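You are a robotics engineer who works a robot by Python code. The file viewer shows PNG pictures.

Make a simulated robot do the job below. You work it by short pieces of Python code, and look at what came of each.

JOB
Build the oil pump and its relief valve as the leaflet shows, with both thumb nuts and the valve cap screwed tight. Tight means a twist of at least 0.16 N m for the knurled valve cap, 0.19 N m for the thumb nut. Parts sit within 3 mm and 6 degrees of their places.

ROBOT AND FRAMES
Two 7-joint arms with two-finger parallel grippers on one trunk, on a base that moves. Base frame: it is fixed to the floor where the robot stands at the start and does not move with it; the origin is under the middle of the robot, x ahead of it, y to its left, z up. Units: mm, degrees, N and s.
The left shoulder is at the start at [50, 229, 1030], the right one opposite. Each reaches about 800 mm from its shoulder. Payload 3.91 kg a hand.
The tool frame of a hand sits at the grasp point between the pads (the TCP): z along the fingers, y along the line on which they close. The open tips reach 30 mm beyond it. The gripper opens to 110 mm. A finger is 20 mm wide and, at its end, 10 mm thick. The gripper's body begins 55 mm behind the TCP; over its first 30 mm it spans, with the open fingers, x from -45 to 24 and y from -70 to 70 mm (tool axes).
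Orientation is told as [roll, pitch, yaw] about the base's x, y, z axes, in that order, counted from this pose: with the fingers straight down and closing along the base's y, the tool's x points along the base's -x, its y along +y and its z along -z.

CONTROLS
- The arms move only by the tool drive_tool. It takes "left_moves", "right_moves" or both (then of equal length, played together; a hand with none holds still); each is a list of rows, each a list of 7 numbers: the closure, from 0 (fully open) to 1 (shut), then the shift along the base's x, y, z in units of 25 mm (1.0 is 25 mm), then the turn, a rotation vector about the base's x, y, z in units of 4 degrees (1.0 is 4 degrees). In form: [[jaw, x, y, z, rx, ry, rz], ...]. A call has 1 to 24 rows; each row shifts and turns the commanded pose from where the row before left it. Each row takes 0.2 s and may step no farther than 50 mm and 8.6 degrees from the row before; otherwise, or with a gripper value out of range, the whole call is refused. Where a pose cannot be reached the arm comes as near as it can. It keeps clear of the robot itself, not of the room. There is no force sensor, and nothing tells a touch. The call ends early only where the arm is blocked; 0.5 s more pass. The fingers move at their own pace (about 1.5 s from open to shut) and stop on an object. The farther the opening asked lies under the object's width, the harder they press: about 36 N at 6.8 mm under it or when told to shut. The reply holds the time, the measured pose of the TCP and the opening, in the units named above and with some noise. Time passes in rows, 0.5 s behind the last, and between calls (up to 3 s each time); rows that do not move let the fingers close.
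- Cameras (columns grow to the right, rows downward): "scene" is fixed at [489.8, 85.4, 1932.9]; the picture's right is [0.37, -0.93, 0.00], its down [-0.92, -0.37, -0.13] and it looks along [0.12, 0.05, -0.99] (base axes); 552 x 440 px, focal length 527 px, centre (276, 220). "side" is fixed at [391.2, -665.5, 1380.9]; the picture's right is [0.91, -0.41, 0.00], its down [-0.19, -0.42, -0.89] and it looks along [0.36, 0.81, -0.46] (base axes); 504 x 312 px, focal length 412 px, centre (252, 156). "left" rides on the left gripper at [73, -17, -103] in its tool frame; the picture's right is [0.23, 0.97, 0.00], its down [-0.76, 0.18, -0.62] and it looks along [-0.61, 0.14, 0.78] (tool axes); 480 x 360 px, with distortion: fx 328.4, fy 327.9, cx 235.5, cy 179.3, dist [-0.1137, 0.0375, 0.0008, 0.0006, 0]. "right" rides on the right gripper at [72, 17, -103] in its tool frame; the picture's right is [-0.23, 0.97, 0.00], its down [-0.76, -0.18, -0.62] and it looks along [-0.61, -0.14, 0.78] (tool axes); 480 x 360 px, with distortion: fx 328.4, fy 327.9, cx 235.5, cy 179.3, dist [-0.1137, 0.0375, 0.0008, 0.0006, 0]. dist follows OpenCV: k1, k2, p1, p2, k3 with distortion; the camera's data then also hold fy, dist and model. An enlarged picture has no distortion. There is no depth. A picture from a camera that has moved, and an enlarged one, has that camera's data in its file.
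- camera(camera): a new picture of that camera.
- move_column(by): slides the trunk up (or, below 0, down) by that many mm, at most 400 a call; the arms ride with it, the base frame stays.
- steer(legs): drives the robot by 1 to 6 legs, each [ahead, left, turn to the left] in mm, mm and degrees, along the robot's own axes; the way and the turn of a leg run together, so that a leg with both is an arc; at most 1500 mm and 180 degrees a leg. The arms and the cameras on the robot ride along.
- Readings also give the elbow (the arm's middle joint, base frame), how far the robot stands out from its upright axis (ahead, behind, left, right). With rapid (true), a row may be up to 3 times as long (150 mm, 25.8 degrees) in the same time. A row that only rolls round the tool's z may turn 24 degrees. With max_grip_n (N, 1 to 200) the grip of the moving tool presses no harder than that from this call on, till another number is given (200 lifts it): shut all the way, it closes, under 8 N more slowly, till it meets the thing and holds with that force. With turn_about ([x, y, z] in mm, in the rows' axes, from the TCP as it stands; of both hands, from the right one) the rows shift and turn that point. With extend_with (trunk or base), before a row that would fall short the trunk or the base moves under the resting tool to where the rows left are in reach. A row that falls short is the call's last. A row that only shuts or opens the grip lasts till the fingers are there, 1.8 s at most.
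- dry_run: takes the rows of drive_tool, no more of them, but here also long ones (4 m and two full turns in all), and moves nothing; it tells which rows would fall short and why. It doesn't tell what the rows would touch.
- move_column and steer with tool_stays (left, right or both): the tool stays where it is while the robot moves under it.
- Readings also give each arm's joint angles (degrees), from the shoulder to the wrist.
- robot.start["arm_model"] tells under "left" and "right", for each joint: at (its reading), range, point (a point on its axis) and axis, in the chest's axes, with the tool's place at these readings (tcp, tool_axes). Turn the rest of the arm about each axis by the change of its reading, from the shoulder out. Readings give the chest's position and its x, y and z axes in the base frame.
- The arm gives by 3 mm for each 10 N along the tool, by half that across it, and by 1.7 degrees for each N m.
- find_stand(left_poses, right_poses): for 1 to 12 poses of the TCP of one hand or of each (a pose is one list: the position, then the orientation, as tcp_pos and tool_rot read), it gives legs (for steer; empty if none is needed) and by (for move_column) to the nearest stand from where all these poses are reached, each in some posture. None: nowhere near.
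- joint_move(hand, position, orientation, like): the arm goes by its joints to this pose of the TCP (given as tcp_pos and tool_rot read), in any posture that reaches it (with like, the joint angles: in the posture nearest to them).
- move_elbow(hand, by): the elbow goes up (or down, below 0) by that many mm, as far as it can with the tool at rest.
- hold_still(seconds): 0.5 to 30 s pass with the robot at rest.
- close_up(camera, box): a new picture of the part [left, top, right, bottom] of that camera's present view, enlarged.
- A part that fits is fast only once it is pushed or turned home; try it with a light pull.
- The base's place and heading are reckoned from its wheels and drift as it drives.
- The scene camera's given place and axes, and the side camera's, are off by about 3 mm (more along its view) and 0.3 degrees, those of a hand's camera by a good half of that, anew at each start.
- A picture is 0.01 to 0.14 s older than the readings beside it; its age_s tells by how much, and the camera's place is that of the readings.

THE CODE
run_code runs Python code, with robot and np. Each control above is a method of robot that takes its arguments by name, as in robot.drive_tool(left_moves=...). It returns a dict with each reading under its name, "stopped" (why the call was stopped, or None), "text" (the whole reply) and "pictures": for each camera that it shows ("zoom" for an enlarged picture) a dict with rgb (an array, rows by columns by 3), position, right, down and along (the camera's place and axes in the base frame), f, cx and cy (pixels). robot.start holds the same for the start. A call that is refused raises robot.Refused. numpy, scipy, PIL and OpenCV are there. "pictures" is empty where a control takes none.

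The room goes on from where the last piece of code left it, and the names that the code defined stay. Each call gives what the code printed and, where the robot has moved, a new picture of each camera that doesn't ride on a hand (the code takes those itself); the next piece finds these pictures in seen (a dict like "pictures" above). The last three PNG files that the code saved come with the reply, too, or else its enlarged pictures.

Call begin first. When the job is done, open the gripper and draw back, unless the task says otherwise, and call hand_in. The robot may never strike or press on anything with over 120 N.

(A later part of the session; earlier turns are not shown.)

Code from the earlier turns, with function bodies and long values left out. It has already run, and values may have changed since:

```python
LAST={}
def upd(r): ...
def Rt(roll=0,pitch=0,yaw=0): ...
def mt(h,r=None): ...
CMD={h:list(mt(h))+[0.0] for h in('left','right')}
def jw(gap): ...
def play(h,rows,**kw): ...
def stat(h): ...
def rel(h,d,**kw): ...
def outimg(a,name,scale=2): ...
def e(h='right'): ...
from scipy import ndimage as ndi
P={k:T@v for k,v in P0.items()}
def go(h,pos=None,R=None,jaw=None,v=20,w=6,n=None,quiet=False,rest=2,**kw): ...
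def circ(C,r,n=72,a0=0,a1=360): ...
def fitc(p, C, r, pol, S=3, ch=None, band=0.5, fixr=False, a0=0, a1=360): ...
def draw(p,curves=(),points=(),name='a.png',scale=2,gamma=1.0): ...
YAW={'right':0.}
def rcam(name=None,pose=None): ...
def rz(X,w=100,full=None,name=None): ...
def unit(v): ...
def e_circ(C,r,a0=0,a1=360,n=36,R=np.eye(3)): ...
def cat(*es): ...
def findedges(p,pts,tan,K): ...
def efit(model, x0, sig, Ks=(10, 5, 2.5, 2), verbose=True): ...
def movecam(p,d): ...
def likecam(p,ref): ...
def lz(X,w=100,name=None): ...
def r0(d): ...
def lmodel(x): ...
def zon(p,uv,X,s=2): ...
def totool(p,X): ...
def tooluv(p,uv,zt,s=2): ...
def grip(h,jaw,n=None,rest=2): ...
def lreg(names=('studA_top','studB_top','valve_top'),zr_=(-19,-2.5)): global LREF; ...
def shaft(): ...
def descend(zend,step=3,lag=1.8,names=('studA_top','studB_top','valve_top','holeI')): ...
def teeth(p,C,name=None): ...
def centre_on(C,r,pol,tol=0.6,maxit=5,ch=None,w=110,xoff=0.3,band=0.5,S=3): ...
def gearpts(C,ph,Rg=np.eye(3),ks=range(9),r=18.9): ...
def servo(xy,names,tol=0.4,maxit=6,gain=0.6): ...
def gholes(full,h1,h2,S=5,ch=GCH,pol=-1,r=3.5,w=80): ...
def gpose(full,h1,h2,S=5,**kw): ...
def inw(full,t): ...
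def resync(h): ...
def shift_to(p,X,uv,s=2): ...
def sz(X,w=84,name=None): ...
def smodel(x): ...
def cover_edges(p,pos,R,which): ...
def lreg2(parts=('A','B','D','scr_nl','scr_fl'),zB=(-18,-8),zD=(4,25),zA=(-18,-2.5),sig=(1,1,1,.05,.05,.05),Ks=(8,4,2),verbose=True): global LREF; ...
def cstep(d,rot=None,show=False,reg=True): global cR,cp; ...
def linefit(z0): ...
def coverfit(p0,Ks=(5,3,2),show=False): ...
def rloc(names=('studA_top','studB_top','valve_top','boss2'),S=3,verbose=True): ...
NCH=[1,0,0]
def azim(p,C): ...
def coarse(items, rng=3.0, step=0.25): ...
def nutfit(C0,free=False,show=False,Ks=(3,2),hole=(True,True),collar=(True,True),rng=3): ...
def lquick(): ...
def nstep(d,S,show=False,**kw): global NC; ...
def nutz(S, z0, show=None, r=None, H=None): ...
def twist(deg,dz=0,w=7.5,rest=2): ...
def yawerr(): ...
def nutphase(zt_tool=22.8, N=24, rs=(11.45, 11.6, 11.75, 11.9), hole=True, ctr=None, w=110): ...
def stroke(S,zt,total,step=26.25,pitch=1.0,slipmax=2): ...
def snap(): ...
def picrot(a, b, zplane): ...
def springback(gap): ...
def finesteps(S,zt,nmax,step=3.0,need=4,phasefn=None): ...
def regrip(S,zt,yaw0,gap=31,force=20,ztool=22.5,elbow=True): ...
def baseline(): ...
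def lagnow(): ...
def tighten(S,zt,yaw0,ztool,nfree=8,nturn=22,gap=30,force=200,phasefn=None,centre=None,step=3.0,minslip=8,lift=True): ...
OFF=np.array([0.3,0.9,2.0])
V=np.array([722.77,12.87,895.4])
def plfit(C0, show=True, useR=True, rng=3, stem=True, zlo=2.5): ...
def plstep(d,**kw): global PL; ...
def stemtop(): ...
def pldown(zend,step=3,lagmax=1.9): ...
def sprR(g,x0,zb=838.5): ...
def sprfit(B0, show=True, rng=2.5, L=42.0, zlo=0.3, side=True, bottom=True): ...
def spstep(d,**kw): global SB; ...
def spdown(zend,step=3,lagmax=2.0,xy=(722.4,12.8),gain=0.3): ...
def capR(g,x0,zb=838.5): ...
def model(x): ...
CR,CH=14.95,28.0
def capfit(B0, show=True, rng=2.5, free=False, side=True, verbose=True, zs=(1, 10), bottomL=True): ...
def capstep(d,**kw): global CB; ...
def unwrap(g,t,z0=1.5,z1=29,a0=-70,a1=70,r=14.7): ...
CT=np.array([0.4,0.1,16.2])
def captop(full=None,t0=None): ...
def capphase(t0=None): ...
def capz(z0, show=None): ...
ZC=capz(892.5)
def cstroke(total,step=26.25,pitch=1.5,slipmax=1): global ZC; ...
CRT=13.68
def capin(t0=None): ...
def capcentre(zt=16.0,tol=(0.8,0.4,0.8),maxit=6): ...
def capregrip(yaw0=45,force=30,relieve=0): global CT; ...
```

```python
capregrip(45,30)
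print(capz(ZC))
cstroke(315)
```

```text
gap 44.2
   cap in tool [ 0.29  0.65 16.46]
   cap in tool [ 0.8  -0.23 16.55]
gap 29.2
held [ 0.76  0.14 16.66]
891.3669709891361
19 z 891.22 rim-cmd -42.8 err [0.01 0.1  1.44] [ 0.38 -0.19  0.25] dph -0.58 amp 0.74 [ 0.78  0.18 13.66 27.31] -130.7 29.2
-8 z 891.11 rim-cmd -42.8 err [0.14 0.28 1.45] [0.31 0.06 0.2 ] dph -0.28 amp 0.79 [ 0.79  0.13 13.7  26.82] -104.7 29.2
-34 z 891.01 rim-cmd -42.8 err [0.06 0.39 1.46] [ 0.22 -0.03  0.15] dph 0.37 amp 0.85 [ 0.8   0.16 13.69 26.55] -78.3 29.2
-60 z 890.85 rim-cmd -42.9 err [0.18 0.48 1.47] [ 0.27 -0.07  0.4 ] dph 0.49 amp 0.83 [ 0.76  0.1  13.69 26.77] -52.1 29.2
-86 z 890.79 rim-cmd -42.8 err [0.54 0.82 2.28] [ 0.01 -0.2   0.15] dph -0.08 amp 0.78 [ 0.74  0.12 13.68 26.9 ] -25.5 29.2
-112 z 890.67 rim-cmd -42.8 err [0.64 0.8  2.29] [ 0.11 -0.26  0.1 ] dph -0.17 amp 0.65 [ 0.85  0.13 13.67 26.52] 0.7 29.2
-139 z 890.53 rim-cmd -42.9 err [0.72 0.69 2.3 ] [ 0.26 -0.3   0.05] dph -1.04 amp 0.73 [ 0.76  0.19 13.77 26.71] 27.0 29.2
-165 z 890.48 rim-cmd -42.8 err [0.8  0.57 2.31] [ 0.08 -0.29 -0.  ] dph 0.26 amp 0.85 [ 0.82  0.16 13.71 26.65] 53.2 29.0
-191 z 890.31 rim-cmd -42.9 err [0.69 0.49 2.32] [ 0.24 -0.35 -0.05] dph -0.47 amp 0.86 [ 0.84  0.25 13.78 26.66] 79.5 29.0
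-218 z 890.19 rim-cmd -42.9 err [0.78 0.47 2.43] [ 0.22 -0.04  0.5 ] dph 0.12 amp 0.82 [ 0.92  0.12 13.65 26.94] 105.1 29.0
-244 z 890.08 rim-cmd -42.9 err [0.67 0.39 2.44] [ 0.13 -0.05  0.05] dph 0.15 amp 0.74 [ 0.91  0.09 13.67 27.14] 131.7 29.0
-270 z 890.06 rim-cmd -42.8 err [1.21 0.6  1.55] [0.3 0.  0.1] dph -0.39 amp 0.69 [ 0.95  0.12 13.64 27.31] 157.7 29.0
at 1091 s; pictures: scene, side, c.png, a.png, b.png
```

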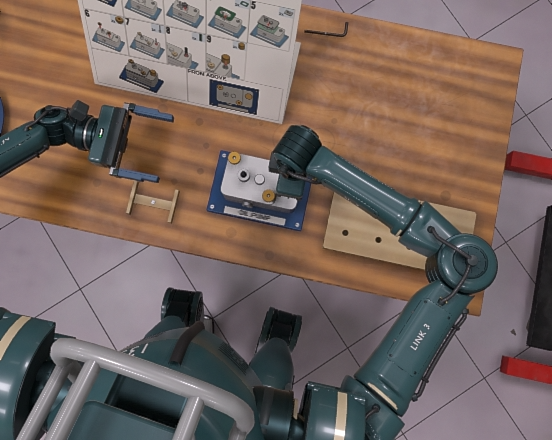

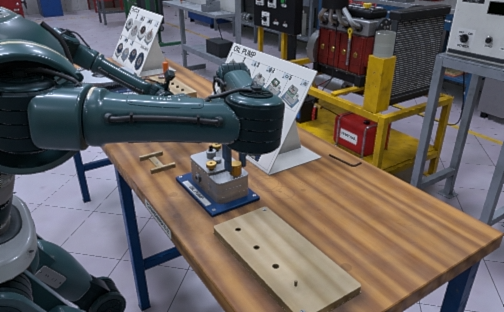

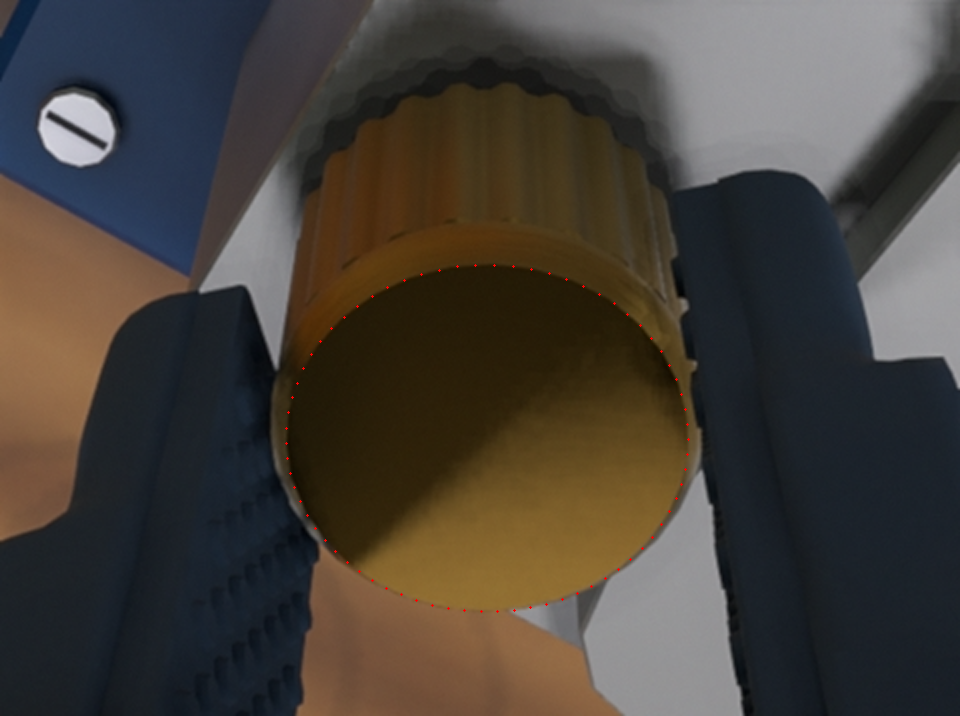

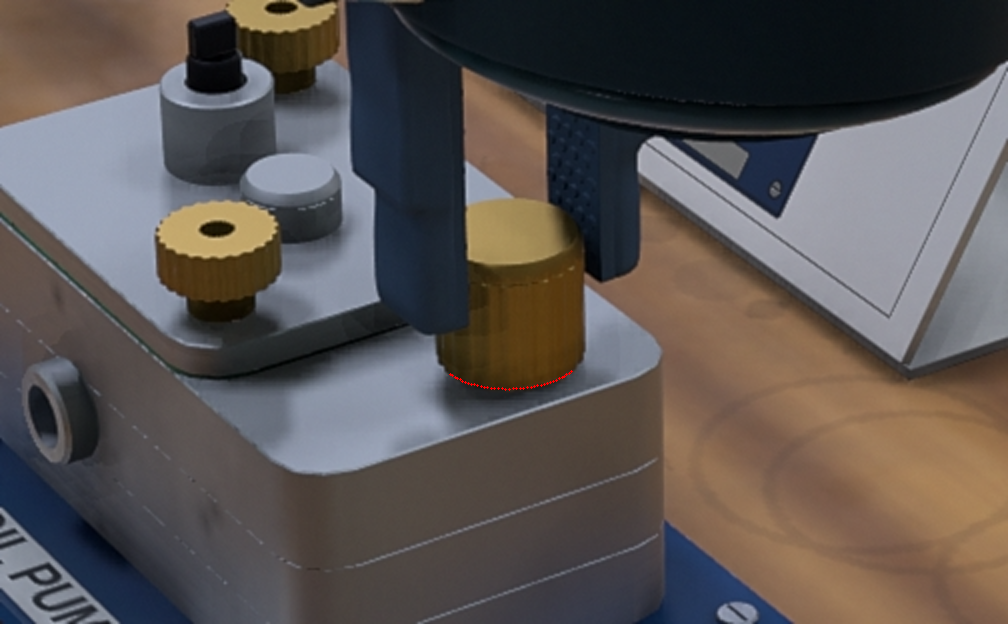

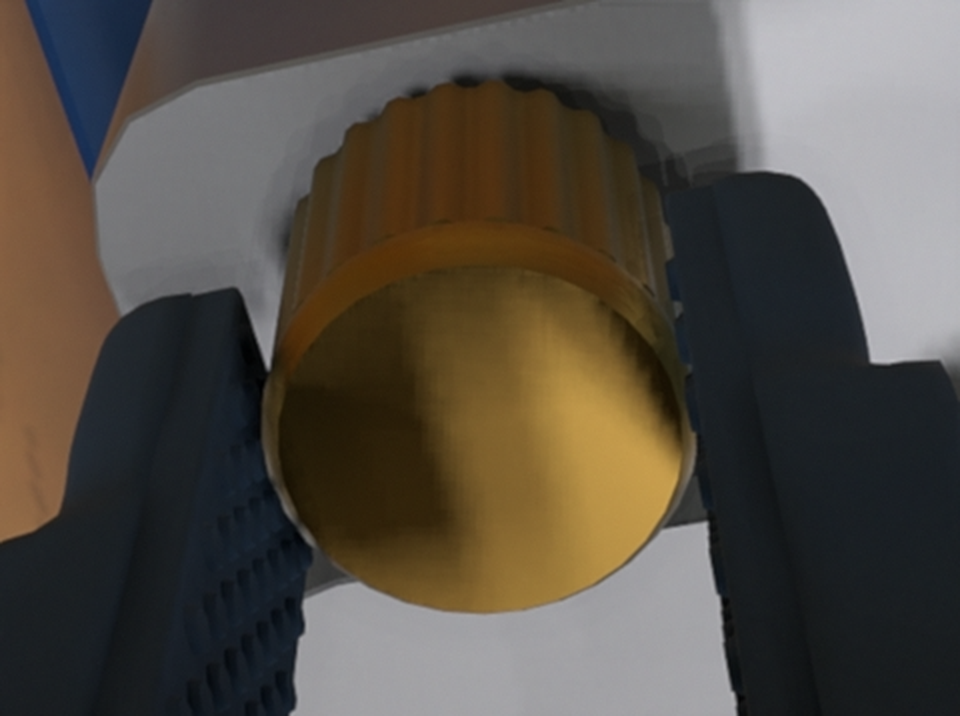

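```python
capregrip(45,30)
print(capz(ZC))
cstroke(315)
```

```text
gap 44.0
   cap in tool [-0.67  0.06 19.54]
   cap in tool [ 0.29  0.64 17.04]
   cap in tool [-0.11 -0.74 16.08]
   cap in tool [ 0.32  0.64 15.61]
   cap in tool [-0.21 -0.63 15.98]
   cap in tool [-0.11 -0.76 15.89]
gap 29.3
held [-0.67  0.11 15.93]
890.0327347758284
19 z 889.87 rim-cmd -40.4 err [-0.07  0.62  5.06] [0.09 0.03 0.25] dph -0.39 amp 0.75 [-0.61  0.13 13.69 27.16] -130.9 29.3
-8 z 889.68 rim-cmd -40.5 err [-1.97  1.95  3.57] [0.11 0.09 0.1 ] dph 0.00 amp 0.80 [-0.61  0.09 13.71 26.77] -104.5 29.3
-34 z 889.50 rim-cmd -40.5 err [0.02 1.72 4.18] [0.36 0.   0.15] dph 0.21 amp 0.85 [-0.57  0.15 13.69 26.56] -78.2 29.3
-60 z 889.38 rim-cmd -40.5 err [1.05 1.85 4.49] [ 0.41 -0.11  0.5 ] dph 0.42 amp 0.82 [-0.59  0.1  13.7  26.65] -52.4 29.3
-86 z 889.38 rim-cmd -40.4 err [0.38 2.06 3.99] [ 0.52 -0.27  0.35] dph -0.00 amp 0.81 [-0.51  0.13 13.69 26.31] -26.1 29.3
-112 z 889.24 rim-cmd -40.5 err [1.47 2.49 4.5 ] [ 0.33 -0.24  0.2 ] dph 0.07 amp 0.73 [-0.48  0.12 13.67 26.43] 0.0 29.3
-139 z 889.19 rim-cmd -40.4 err [1.83 1.62 4.01] [ 0.19 -0.37  0.05] dph -0.38 amp 0.73 [-0.56  0.16 13.8  26.61] 26.5 29.3
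-165 z 889.06 rim-cmd -40.4 err [2.14 1.06 4.02] [ 0.01 -0.41  0.1 ] dph 0.08 amp 0.81 [-0.5   0.16 13.75 26.42] 52.7 29.3
-191 z 888.89 rim-cmd -40.5 err [3.07 0.59 3.53] [-0.18 -0.37  0.05] dph -0.16 amp 0.82 [-0.53  0.18 13.76 26.58] 78.6 29.3
-218 z 888.79 rim-cmd -40.5 err [2.45 0.5  4.44] [-0.24 -0.32  0.1 ] dph 0.59 amp 0.84 [-0.45  0.1  13.7  26.49] 104.6 29.3
-244 z 888.67 rim-cmd -40.5 err [1.99 0.17 4.45] [-0.36 -0.18  0.05] dph 0.35 amp 0.75 [-0.46  0.08 13.71 26.64] 130.9 29.3
-270 z 888.55 rim-cmd -40.5 err [ 0.57 -0.4   5.26] [-0.1 -0.   0.1] dph 0.19 amp 0.68 [-0.44  0.09 13.68 26.93] 157.0 29.3
at 1122 s; pictures: scene, side, c.png, a.png, b.png
```

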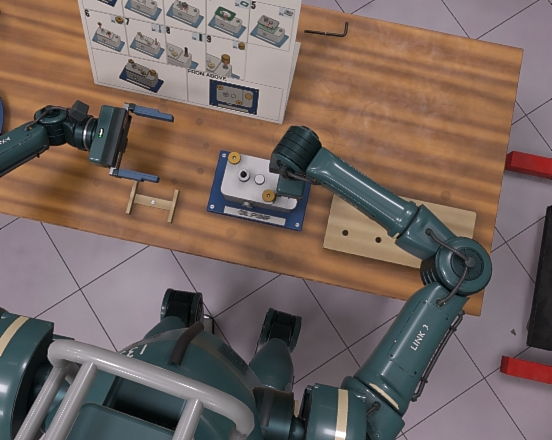

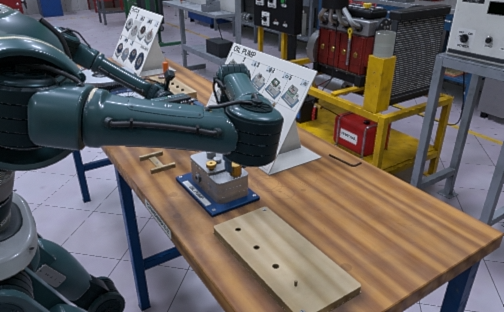

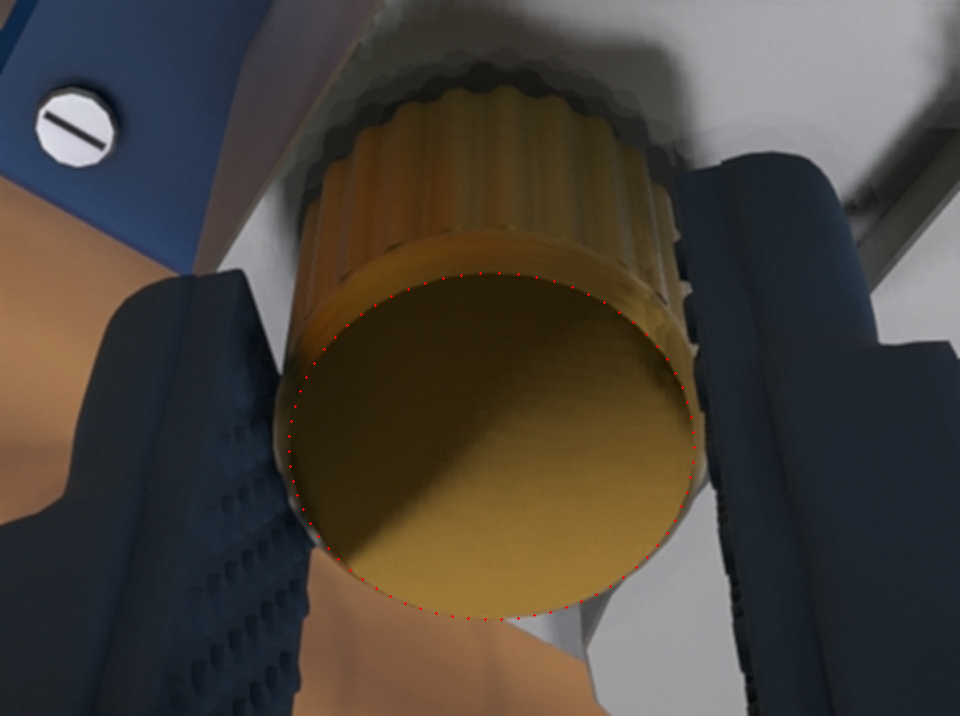

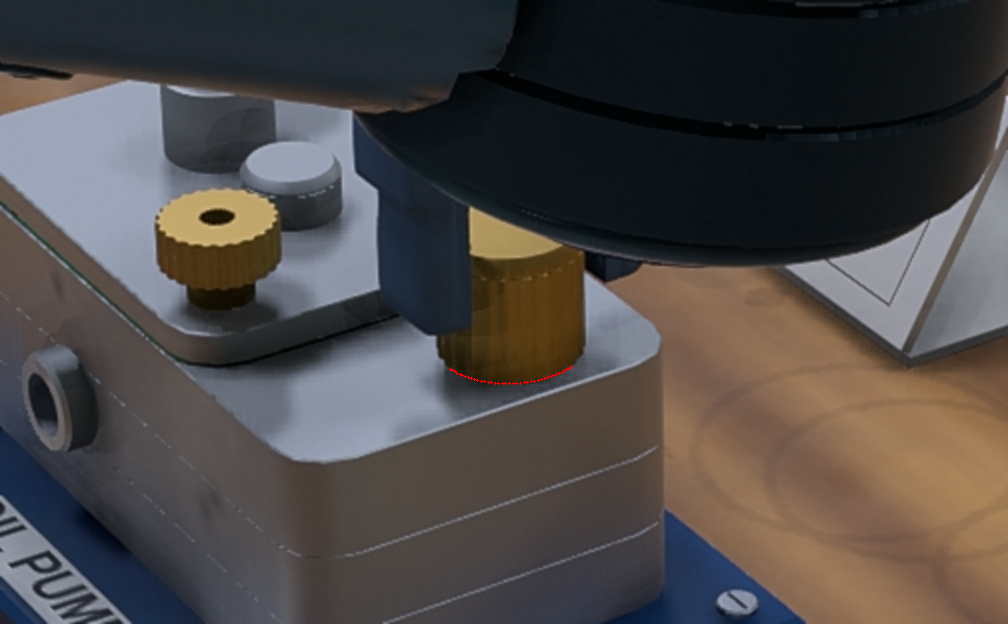

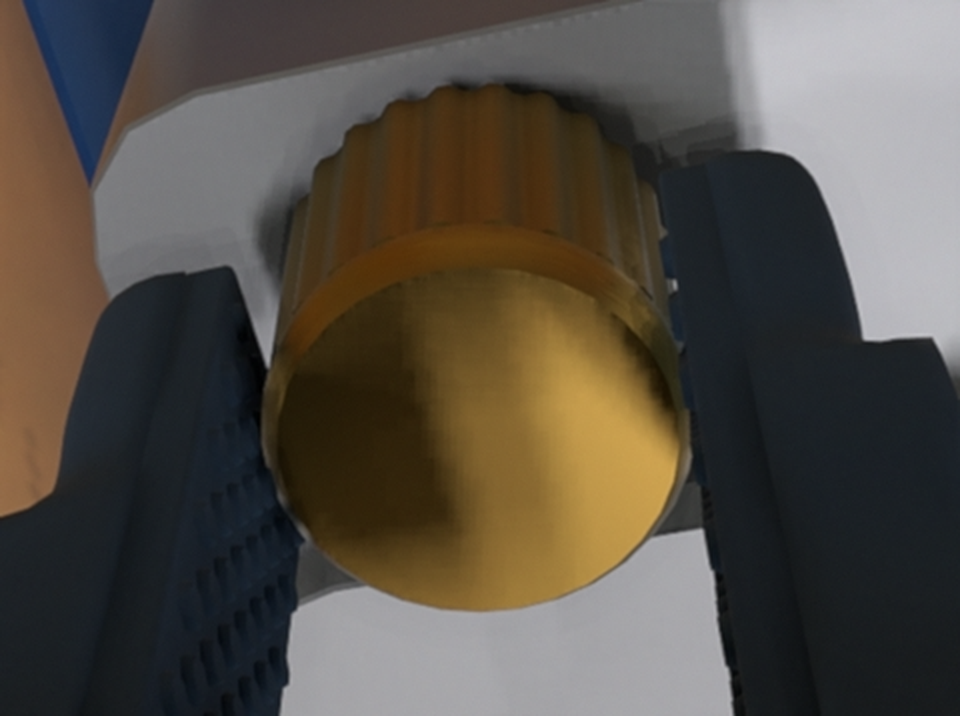

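```python
capregrip(45,30)
print(capz(ZC))
s=cstroke(131.25)
if not s: s=cstroke(176,step=11)
```

```text
gap 44.0
   cap in tool [ 0.88 -0.23 17.1 ]
   cap in tool [-0.71  0.11 16.31]
gap 29.0
held [-0.72  0.13 16.19]
888.683608791883
19 z 888.54 rim-cmd -39.6 err [-1.41  0.94  5.44] [0.22 0.29 0.35] dph -0.38 amp 0.79 [-0.65  0.17 13.69 26.91] -131.2 29.0
-8 z 888.41 rim-cmd -39.6 err [0.04 1.71 5.25] [0.22 0.17 0.5 ] dph 0.34 amp 0.81 [-0.66  0.13 13.69 26.49] -105.2 29.0
-34 z 888.28 rim-cmd -39.7 err [0.59 2.53 5.55] [ 0.31 -0.08  0.35] dph -0.13 amp 0.83 [-0.64  0.17 13.68 26.41] -78.6 29.0
-60 z 888.19 rim-cmd -39.6 err [1.06 2.96 5.66] [ 0.55 -0.14  0.5 ] dph 0.06 amp 0.79 [-0.58  0.14 13.68 26.37] -52.6 29.0
-86 z 888.07 rim-cmd -39.7 err [0.59 2.53 5.67] [ 0.11 -0.19  0.95] dph -3.56 amp 0.86 [ 0.21  0.12 13.67 26.39] -27.0 29.1
SLIP/TIGHT
at 1142 s; pictures: scene, side, c.png, a.png, b.png
```

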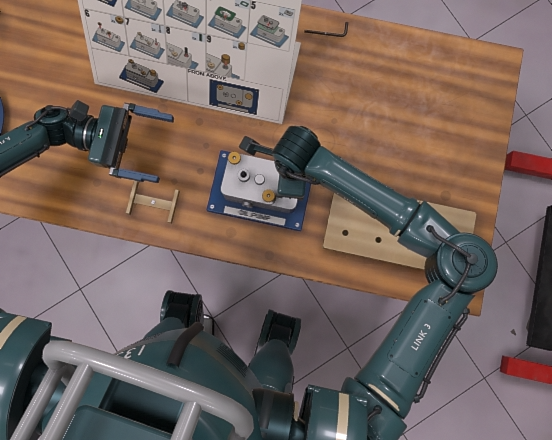

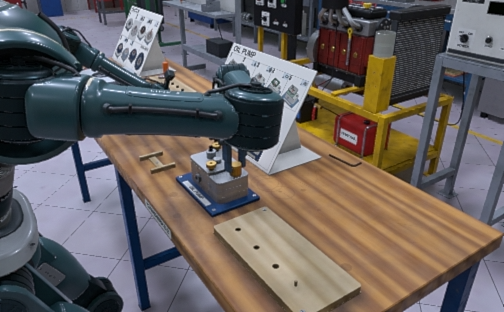

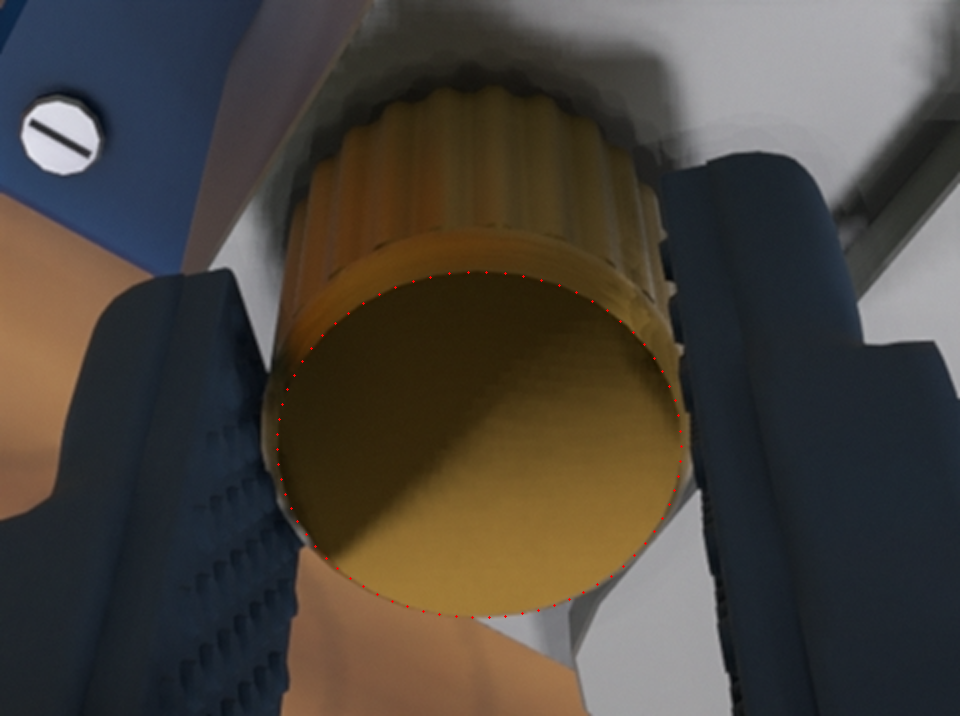

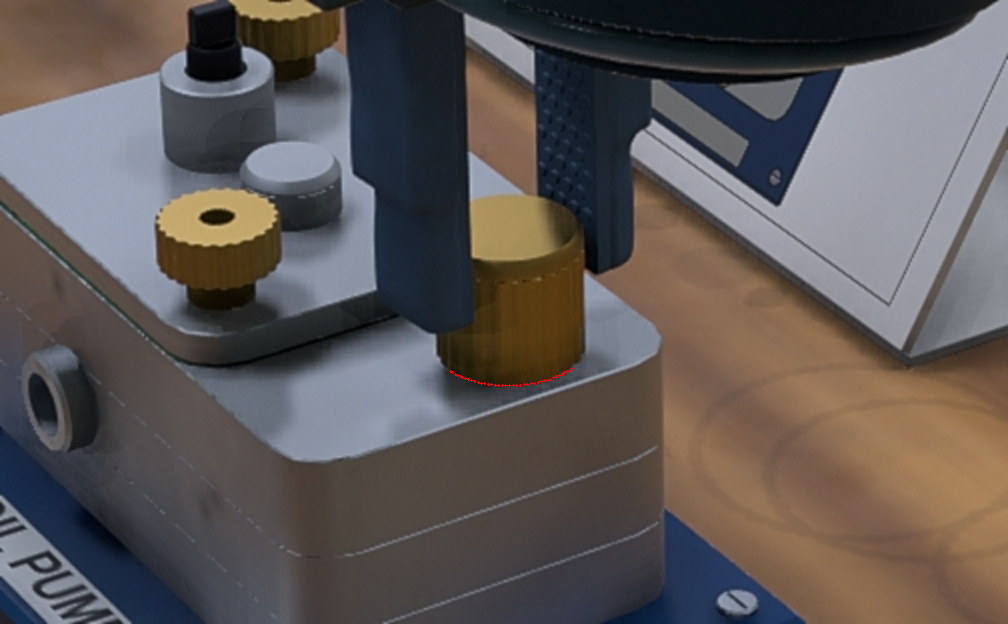

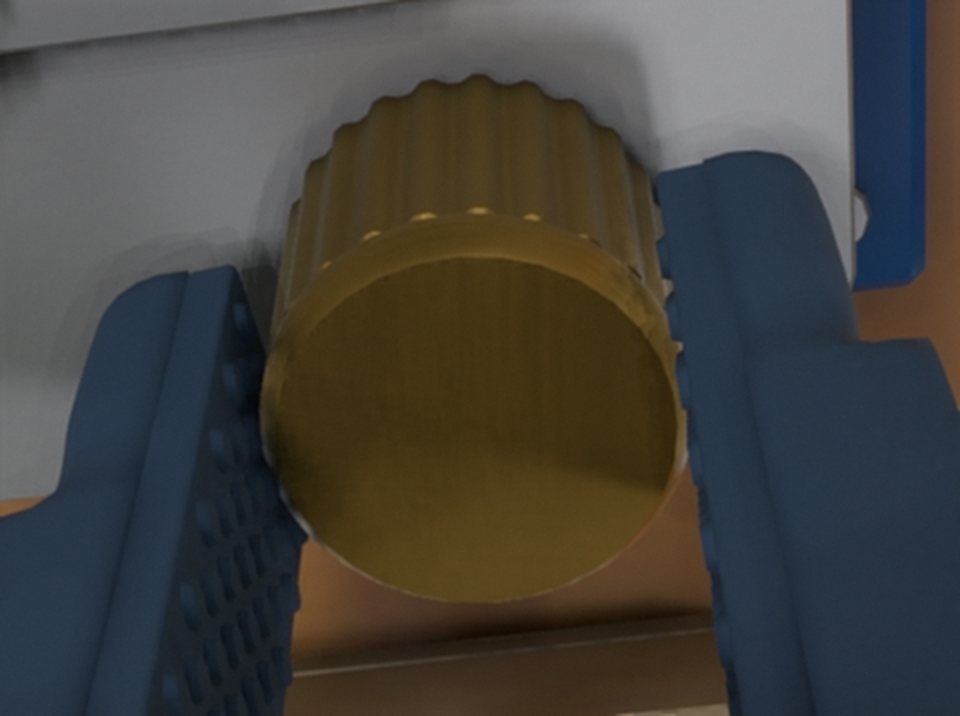

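```python
def captighten(yaw0=-20,nfree=10,nturn=16,step=3.0,force=200,minslip=7):
    global CT
    grip('right',jw(44),rest=2)
    twist(yaw0+nfree*step+6-YAW['right'],w=8.4);go('right',R=Rt(yaw=YAW['right']),quiet=True)
    t=capcentre();twist(-6,0,w=1.5,rest=1);fr=[]
    for i in range(nfree): twist(-step,0,w=1.5,rest=1);fr.append(lagnow())
    t=capcentre(tol=(0.8,0.5,1.0))
    play('right',[[1.0,0,0,0,0,0,0]]*8,max_grip_n=force);CT=capin(t)[0]
    base=np.mean(fr,0);print('free lag',base,np.std(fr,0),'after grip',np.array(lagnow()),'gap',LAST['right_finger_gap'],CT)
    ph=capphase();ph0=ph[0];tot=0;run=0;log=[];out=[]
    for i in range(nturn):
        twist(-step,0,w=1.5,rest=1);lg=np.array(lagnow())-base;ph=capphase();d=(ph0-ph[0]+6)%15-6;ph0=ph[0];tot+=step-d;log.append(lg.mean())
        out.append('%.1f/%.2f'%(d,lg.mean()))
        run=run+1 if d>0.6*step else 0
        if run>=minslip: break
    print('slip/lag',' '.join(out),'x',ph[2][:2])
    print('turned %.1f; mean lag of last steps %.2f deg = %.2f N m'%(tot,np.mean(log[-7:]),np.mean(log[-7:])/1.7),'z',capz(ZC,'a.png'))
    outimg(ph[3]['rgb'],'b.png')
captighten()
```

```text
gap 43.9
   cap in tool [-0.66  0.41 17.22]
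   cap in tool [ 0.36  0.65 16.14]
   cap in tool [-0.69 -0.59 15.11]
   cap in tool [ 0.26  0.47 16.14]
   cap in tool [ 0.21  0.53 16.1 ]
   cap in tool [ 0.31 -0.45 16.07]
   cap in tool [-0.17 -0.02 16.37]
free lag [0.55 0.6 ] [0.12 0.13] after grip [0.65 0.6 ] gap 29.2 [-0.25  0.12 16.32]
slip/lag -0.0/0.44 0.6/0.53 3.1/0.22 2.5/0.69 -0.0/0.18 0.6/0.49 3.2/0.40 2.8/0.57 3.0/0.60 2.8/0.77 3.1/0.60 3.0/0.45 3.3/0.53 x [0.04 0.07]
turned 11.2; mean lag of last steps 0.56 deg = 0.33 N m z 888.0408846185377
at 1170 s; pictures: scene, side, c.png, a.png, b.png
```

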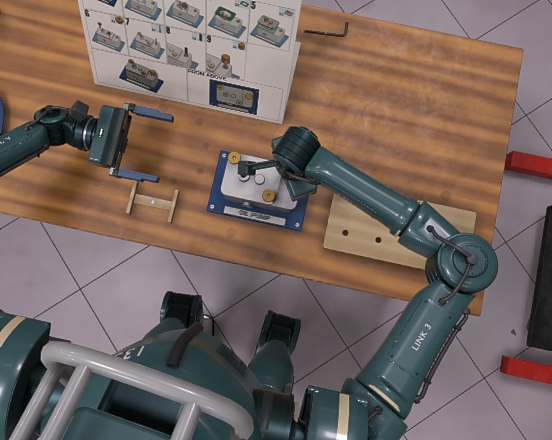

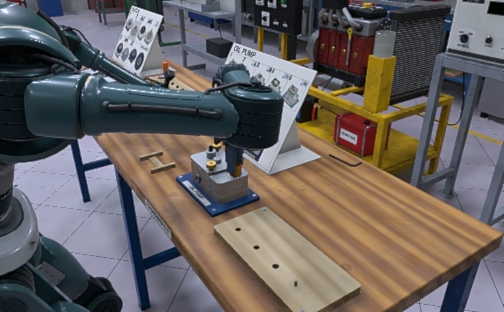

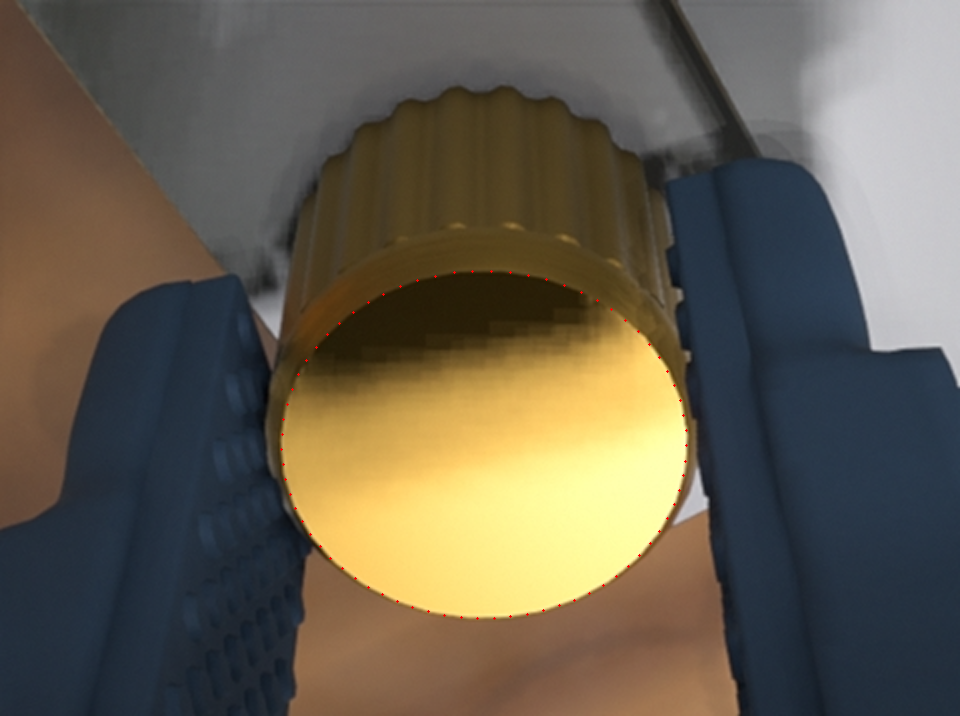

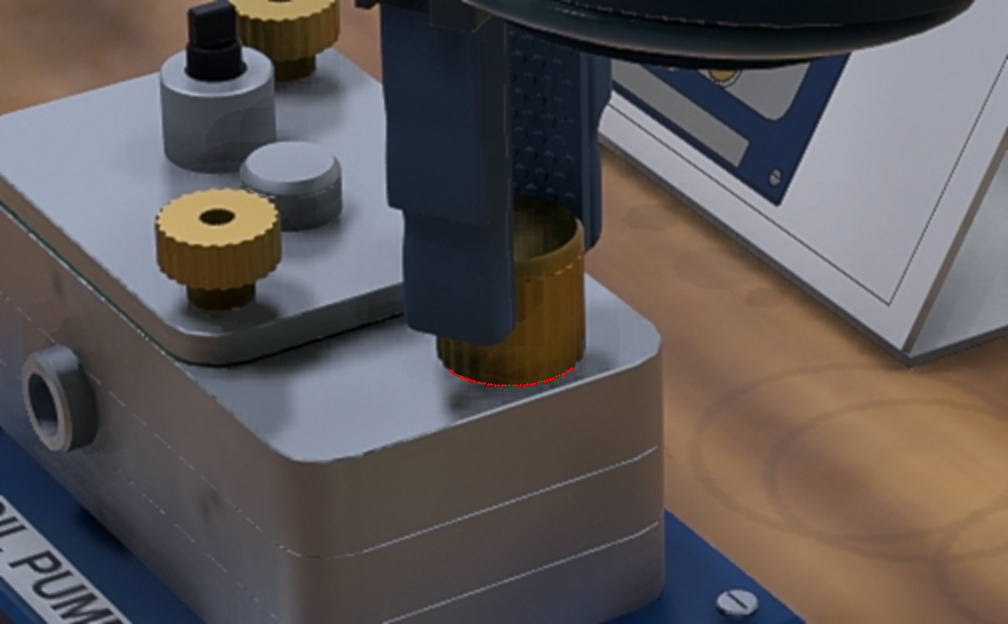

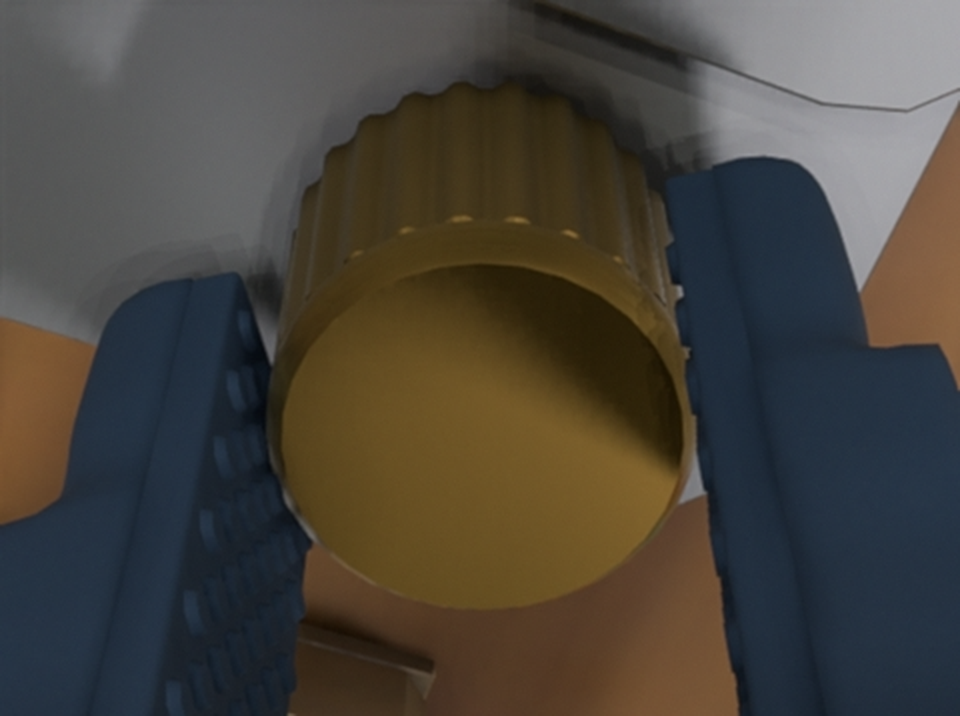

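```python
captighten(yaw0=-30,nturn=14,minslip=8)
```

```text
gap 44.3
   cap in tool [ 0.31  0.1  15.74]
   cap in tool [-0.03  0.36 15.87]
free lag [0.47 0.55] [0.1  0.16] after grip [0.44 0.7 ] gap 28.9 [-0.1   0.17 15.93]
slip/lag 2.0/0.61 3.3/0.45 3.0/0.72 2.9/0.72 3.1/0.51 2.8/0.47 2.9/0.81 2.8/0.58 x [0.91 0.13]
turned 1.1; mean lag of last steps 0.61 deg = 0.36 N m z 888.0538198376325
at 1191 s; pictures: scene, side, c.png, a.png, b.png
```

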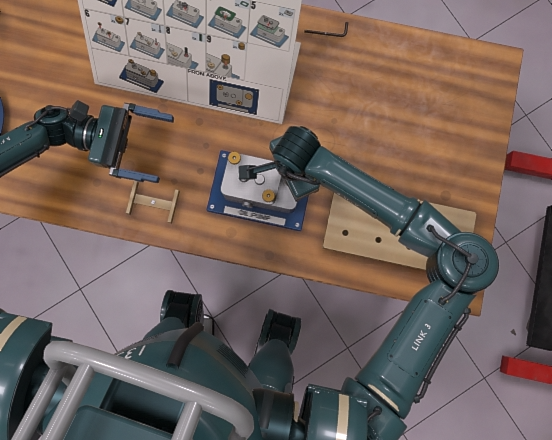

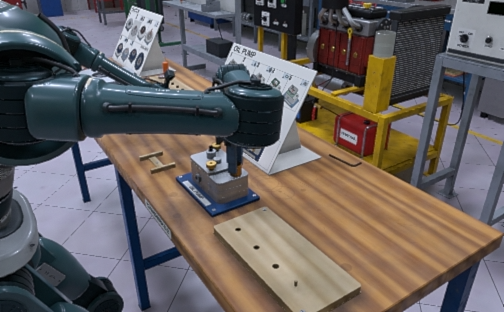

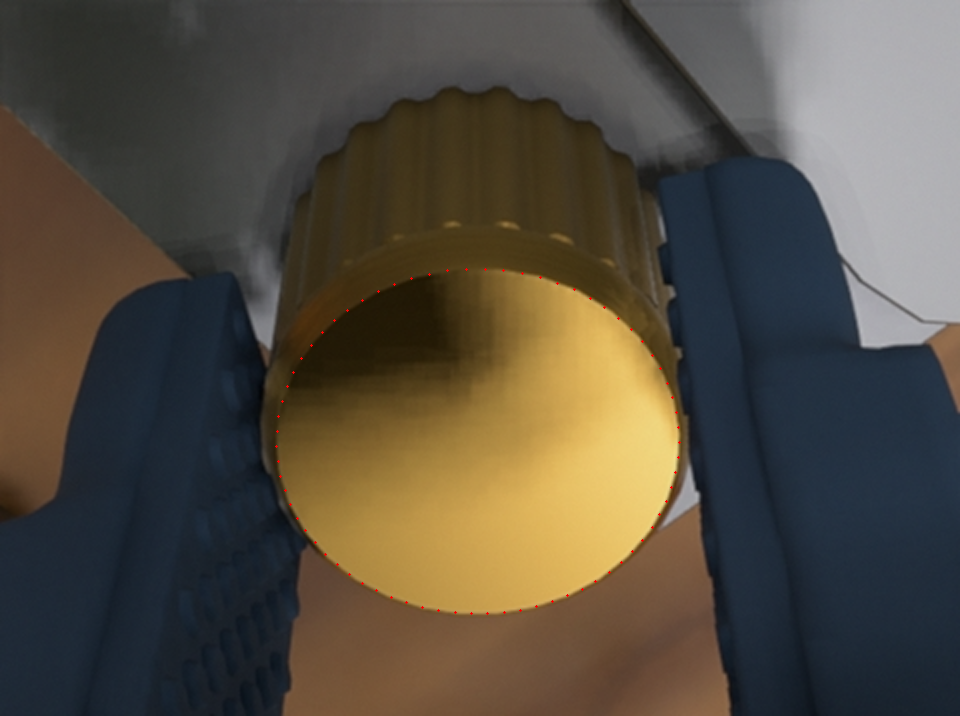

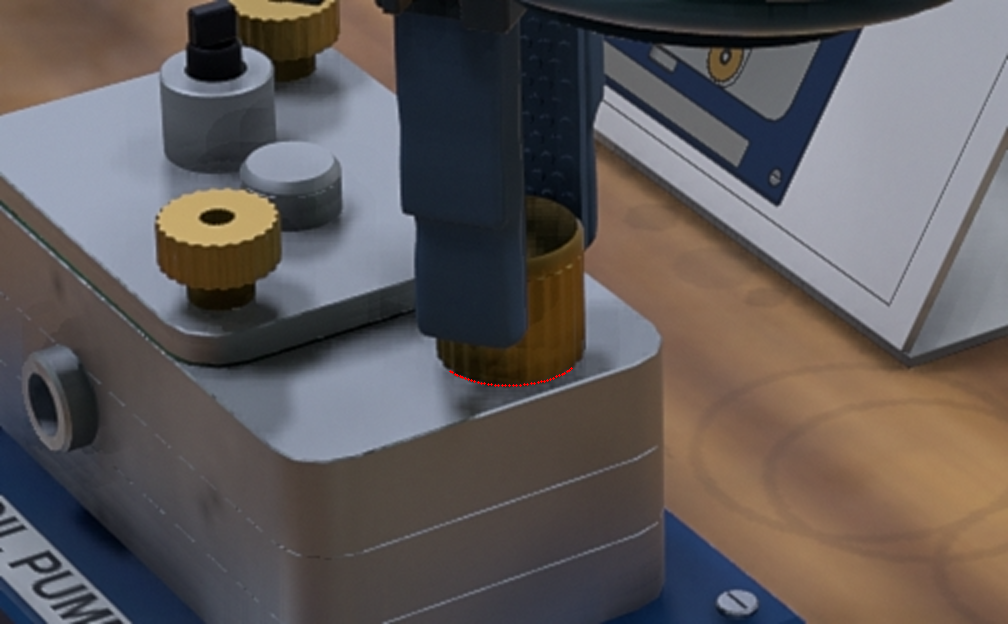

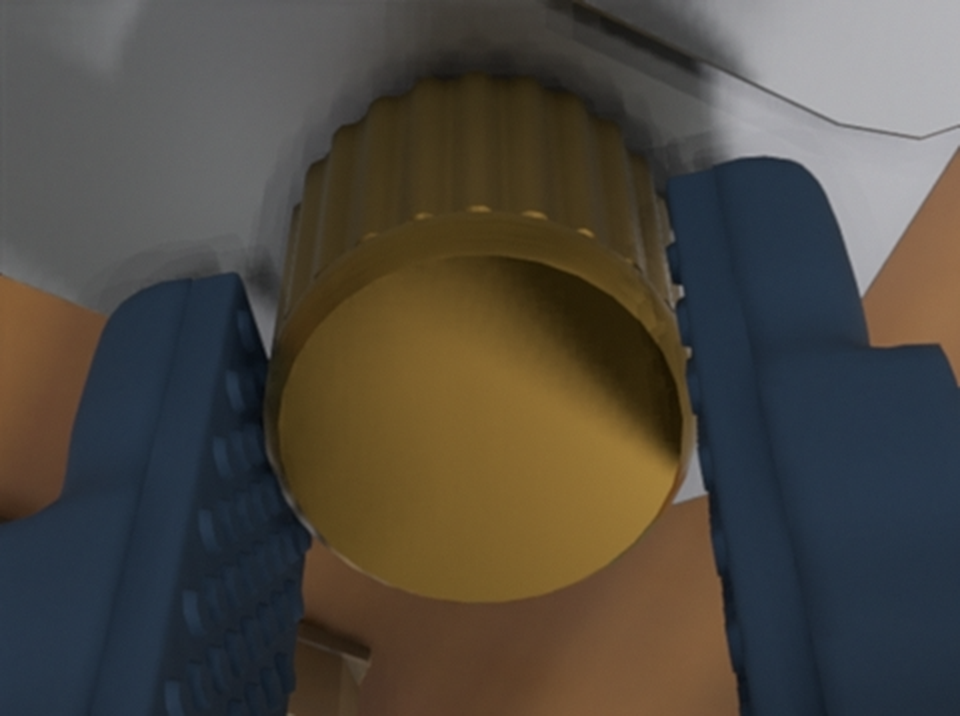

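```python
grip('right',jw(50),rest=3)
rel('right',[0,0,70],v=6,quiet=True)
twist(0-YAW['right'],w=6);go('right',R=Rt(yaw=0),quiet=True)
go('right',[705,40,CMD['right'][0][2]],v=8)
full=rloc(('boss2',),S=6);draw(full,[circ([V[0],V[1],915.8],13.68),circ([*P['studA_top'][:2],913.7],12.2),circ([*P['studB_top'][:2],913.7],12.2)],name='c.png')
lquick();lz([712,80,900],170,'a.png');sz([712,60,880],110,'b.png');
```

```text
gap 50.1
right pos [ 705.17   39.55 1005.6 ] rpy [ 0.1 -0.2  0.5] err [ 0.17 -0.45  8.37] [ 0.1 -0.2  0.5] gap 50.1 q [90.8, 26.2, -87.6, 100.0, -89.0, 92.5, -106.9]
rloc ['boss2'] pos [ 705.4    39.05 1000.24] vs cmd [ 0.4  -0.95  3.01] cost 0.2
at 1200 s; pictures: scene, side, c.png, a.png, b.png
```

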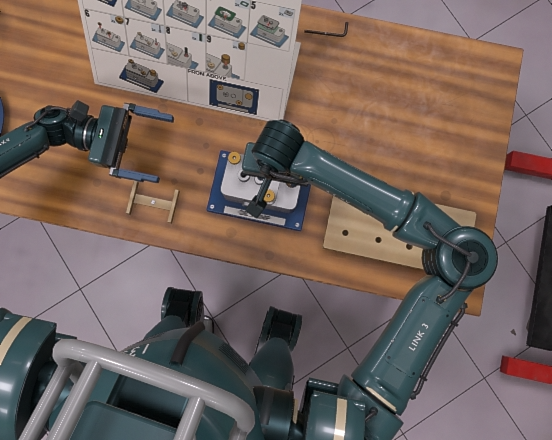

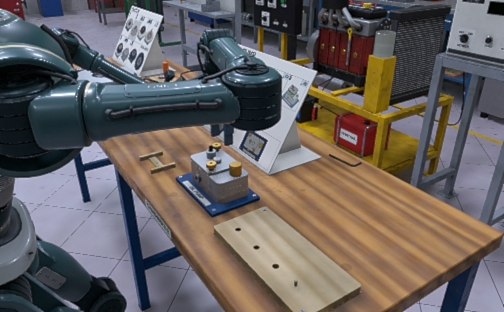

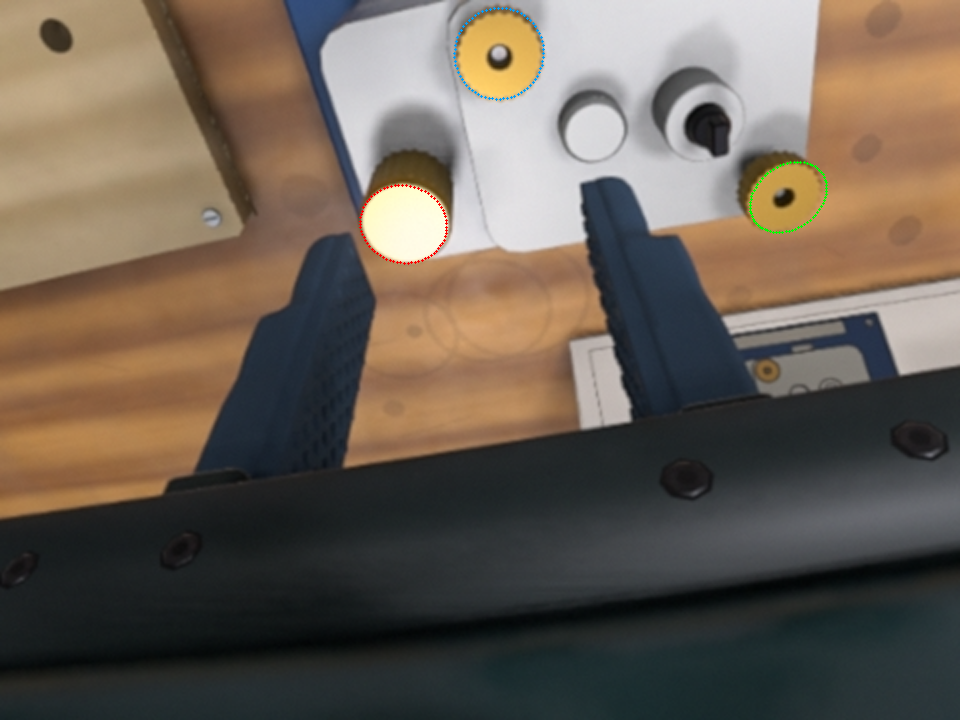

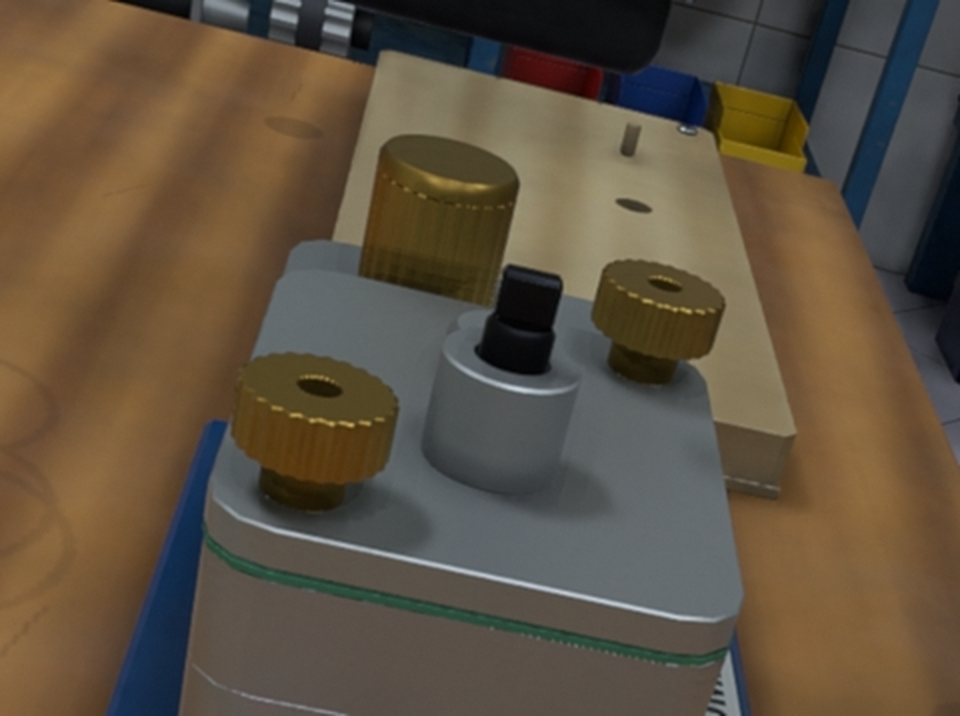

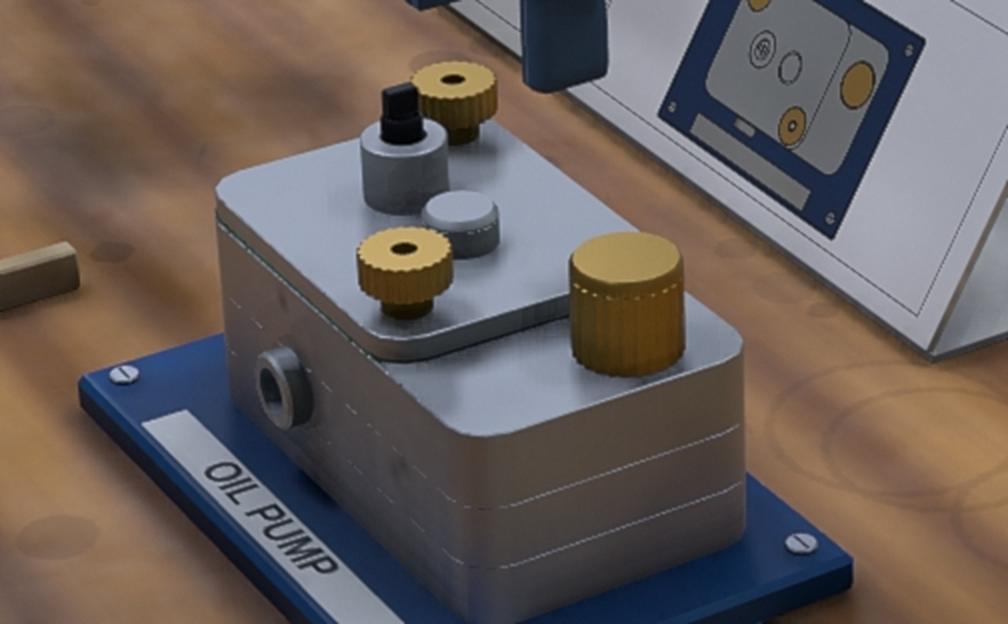

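```python
CMD['right'][0]=CMD['right'][0]+np.array([0.3,-0.8,4.0]);OFF=np.array([0.3,0.9,4.2])
SBn=P['studB_top'];SAn=P['studA_top']
grip('right',jw(31),rest=1)
go('right',[SBn[0],SBn[1],975],v=8,quiet=True)
twist(-106-YAW['right'],w=8)
go('right',[SBn[0],SBn[1],951],v=5)
g,f=centre_on([SBn[0],SBn[1],913.7],3.6,0,ch=NCH,xoff=0.0,tol=1.0,maxit=3,S=4)
draw(g,[circ(f['C'],f['r']),circ(f['C'],12.2)],name='c.png');sz([SBn[0],SBn[1],915],84,'a.png');print(LAST['right_elbow'])
```

```text
gap 31.3
right pos [677.91  53.49 953.5 ] rpy [  -0.1   -0.1 -105.3] err [-1.11  1.02  2.5 ] [-0.07  0.12  0.7 ] gap 31.3 q [84.1, 25.0, -89.2, 104.0, -95.5, 89.8, 4.2]
in tool [ 0.89  2.05 36.53] r 3.57 inl 0.74
in tool [-0.06  0.28 36.62] r 3.59 inl 0.74
[632.4, -131.3, 1147.1]
at 1208 s; pictures: scene, side, c.png, a.png
```

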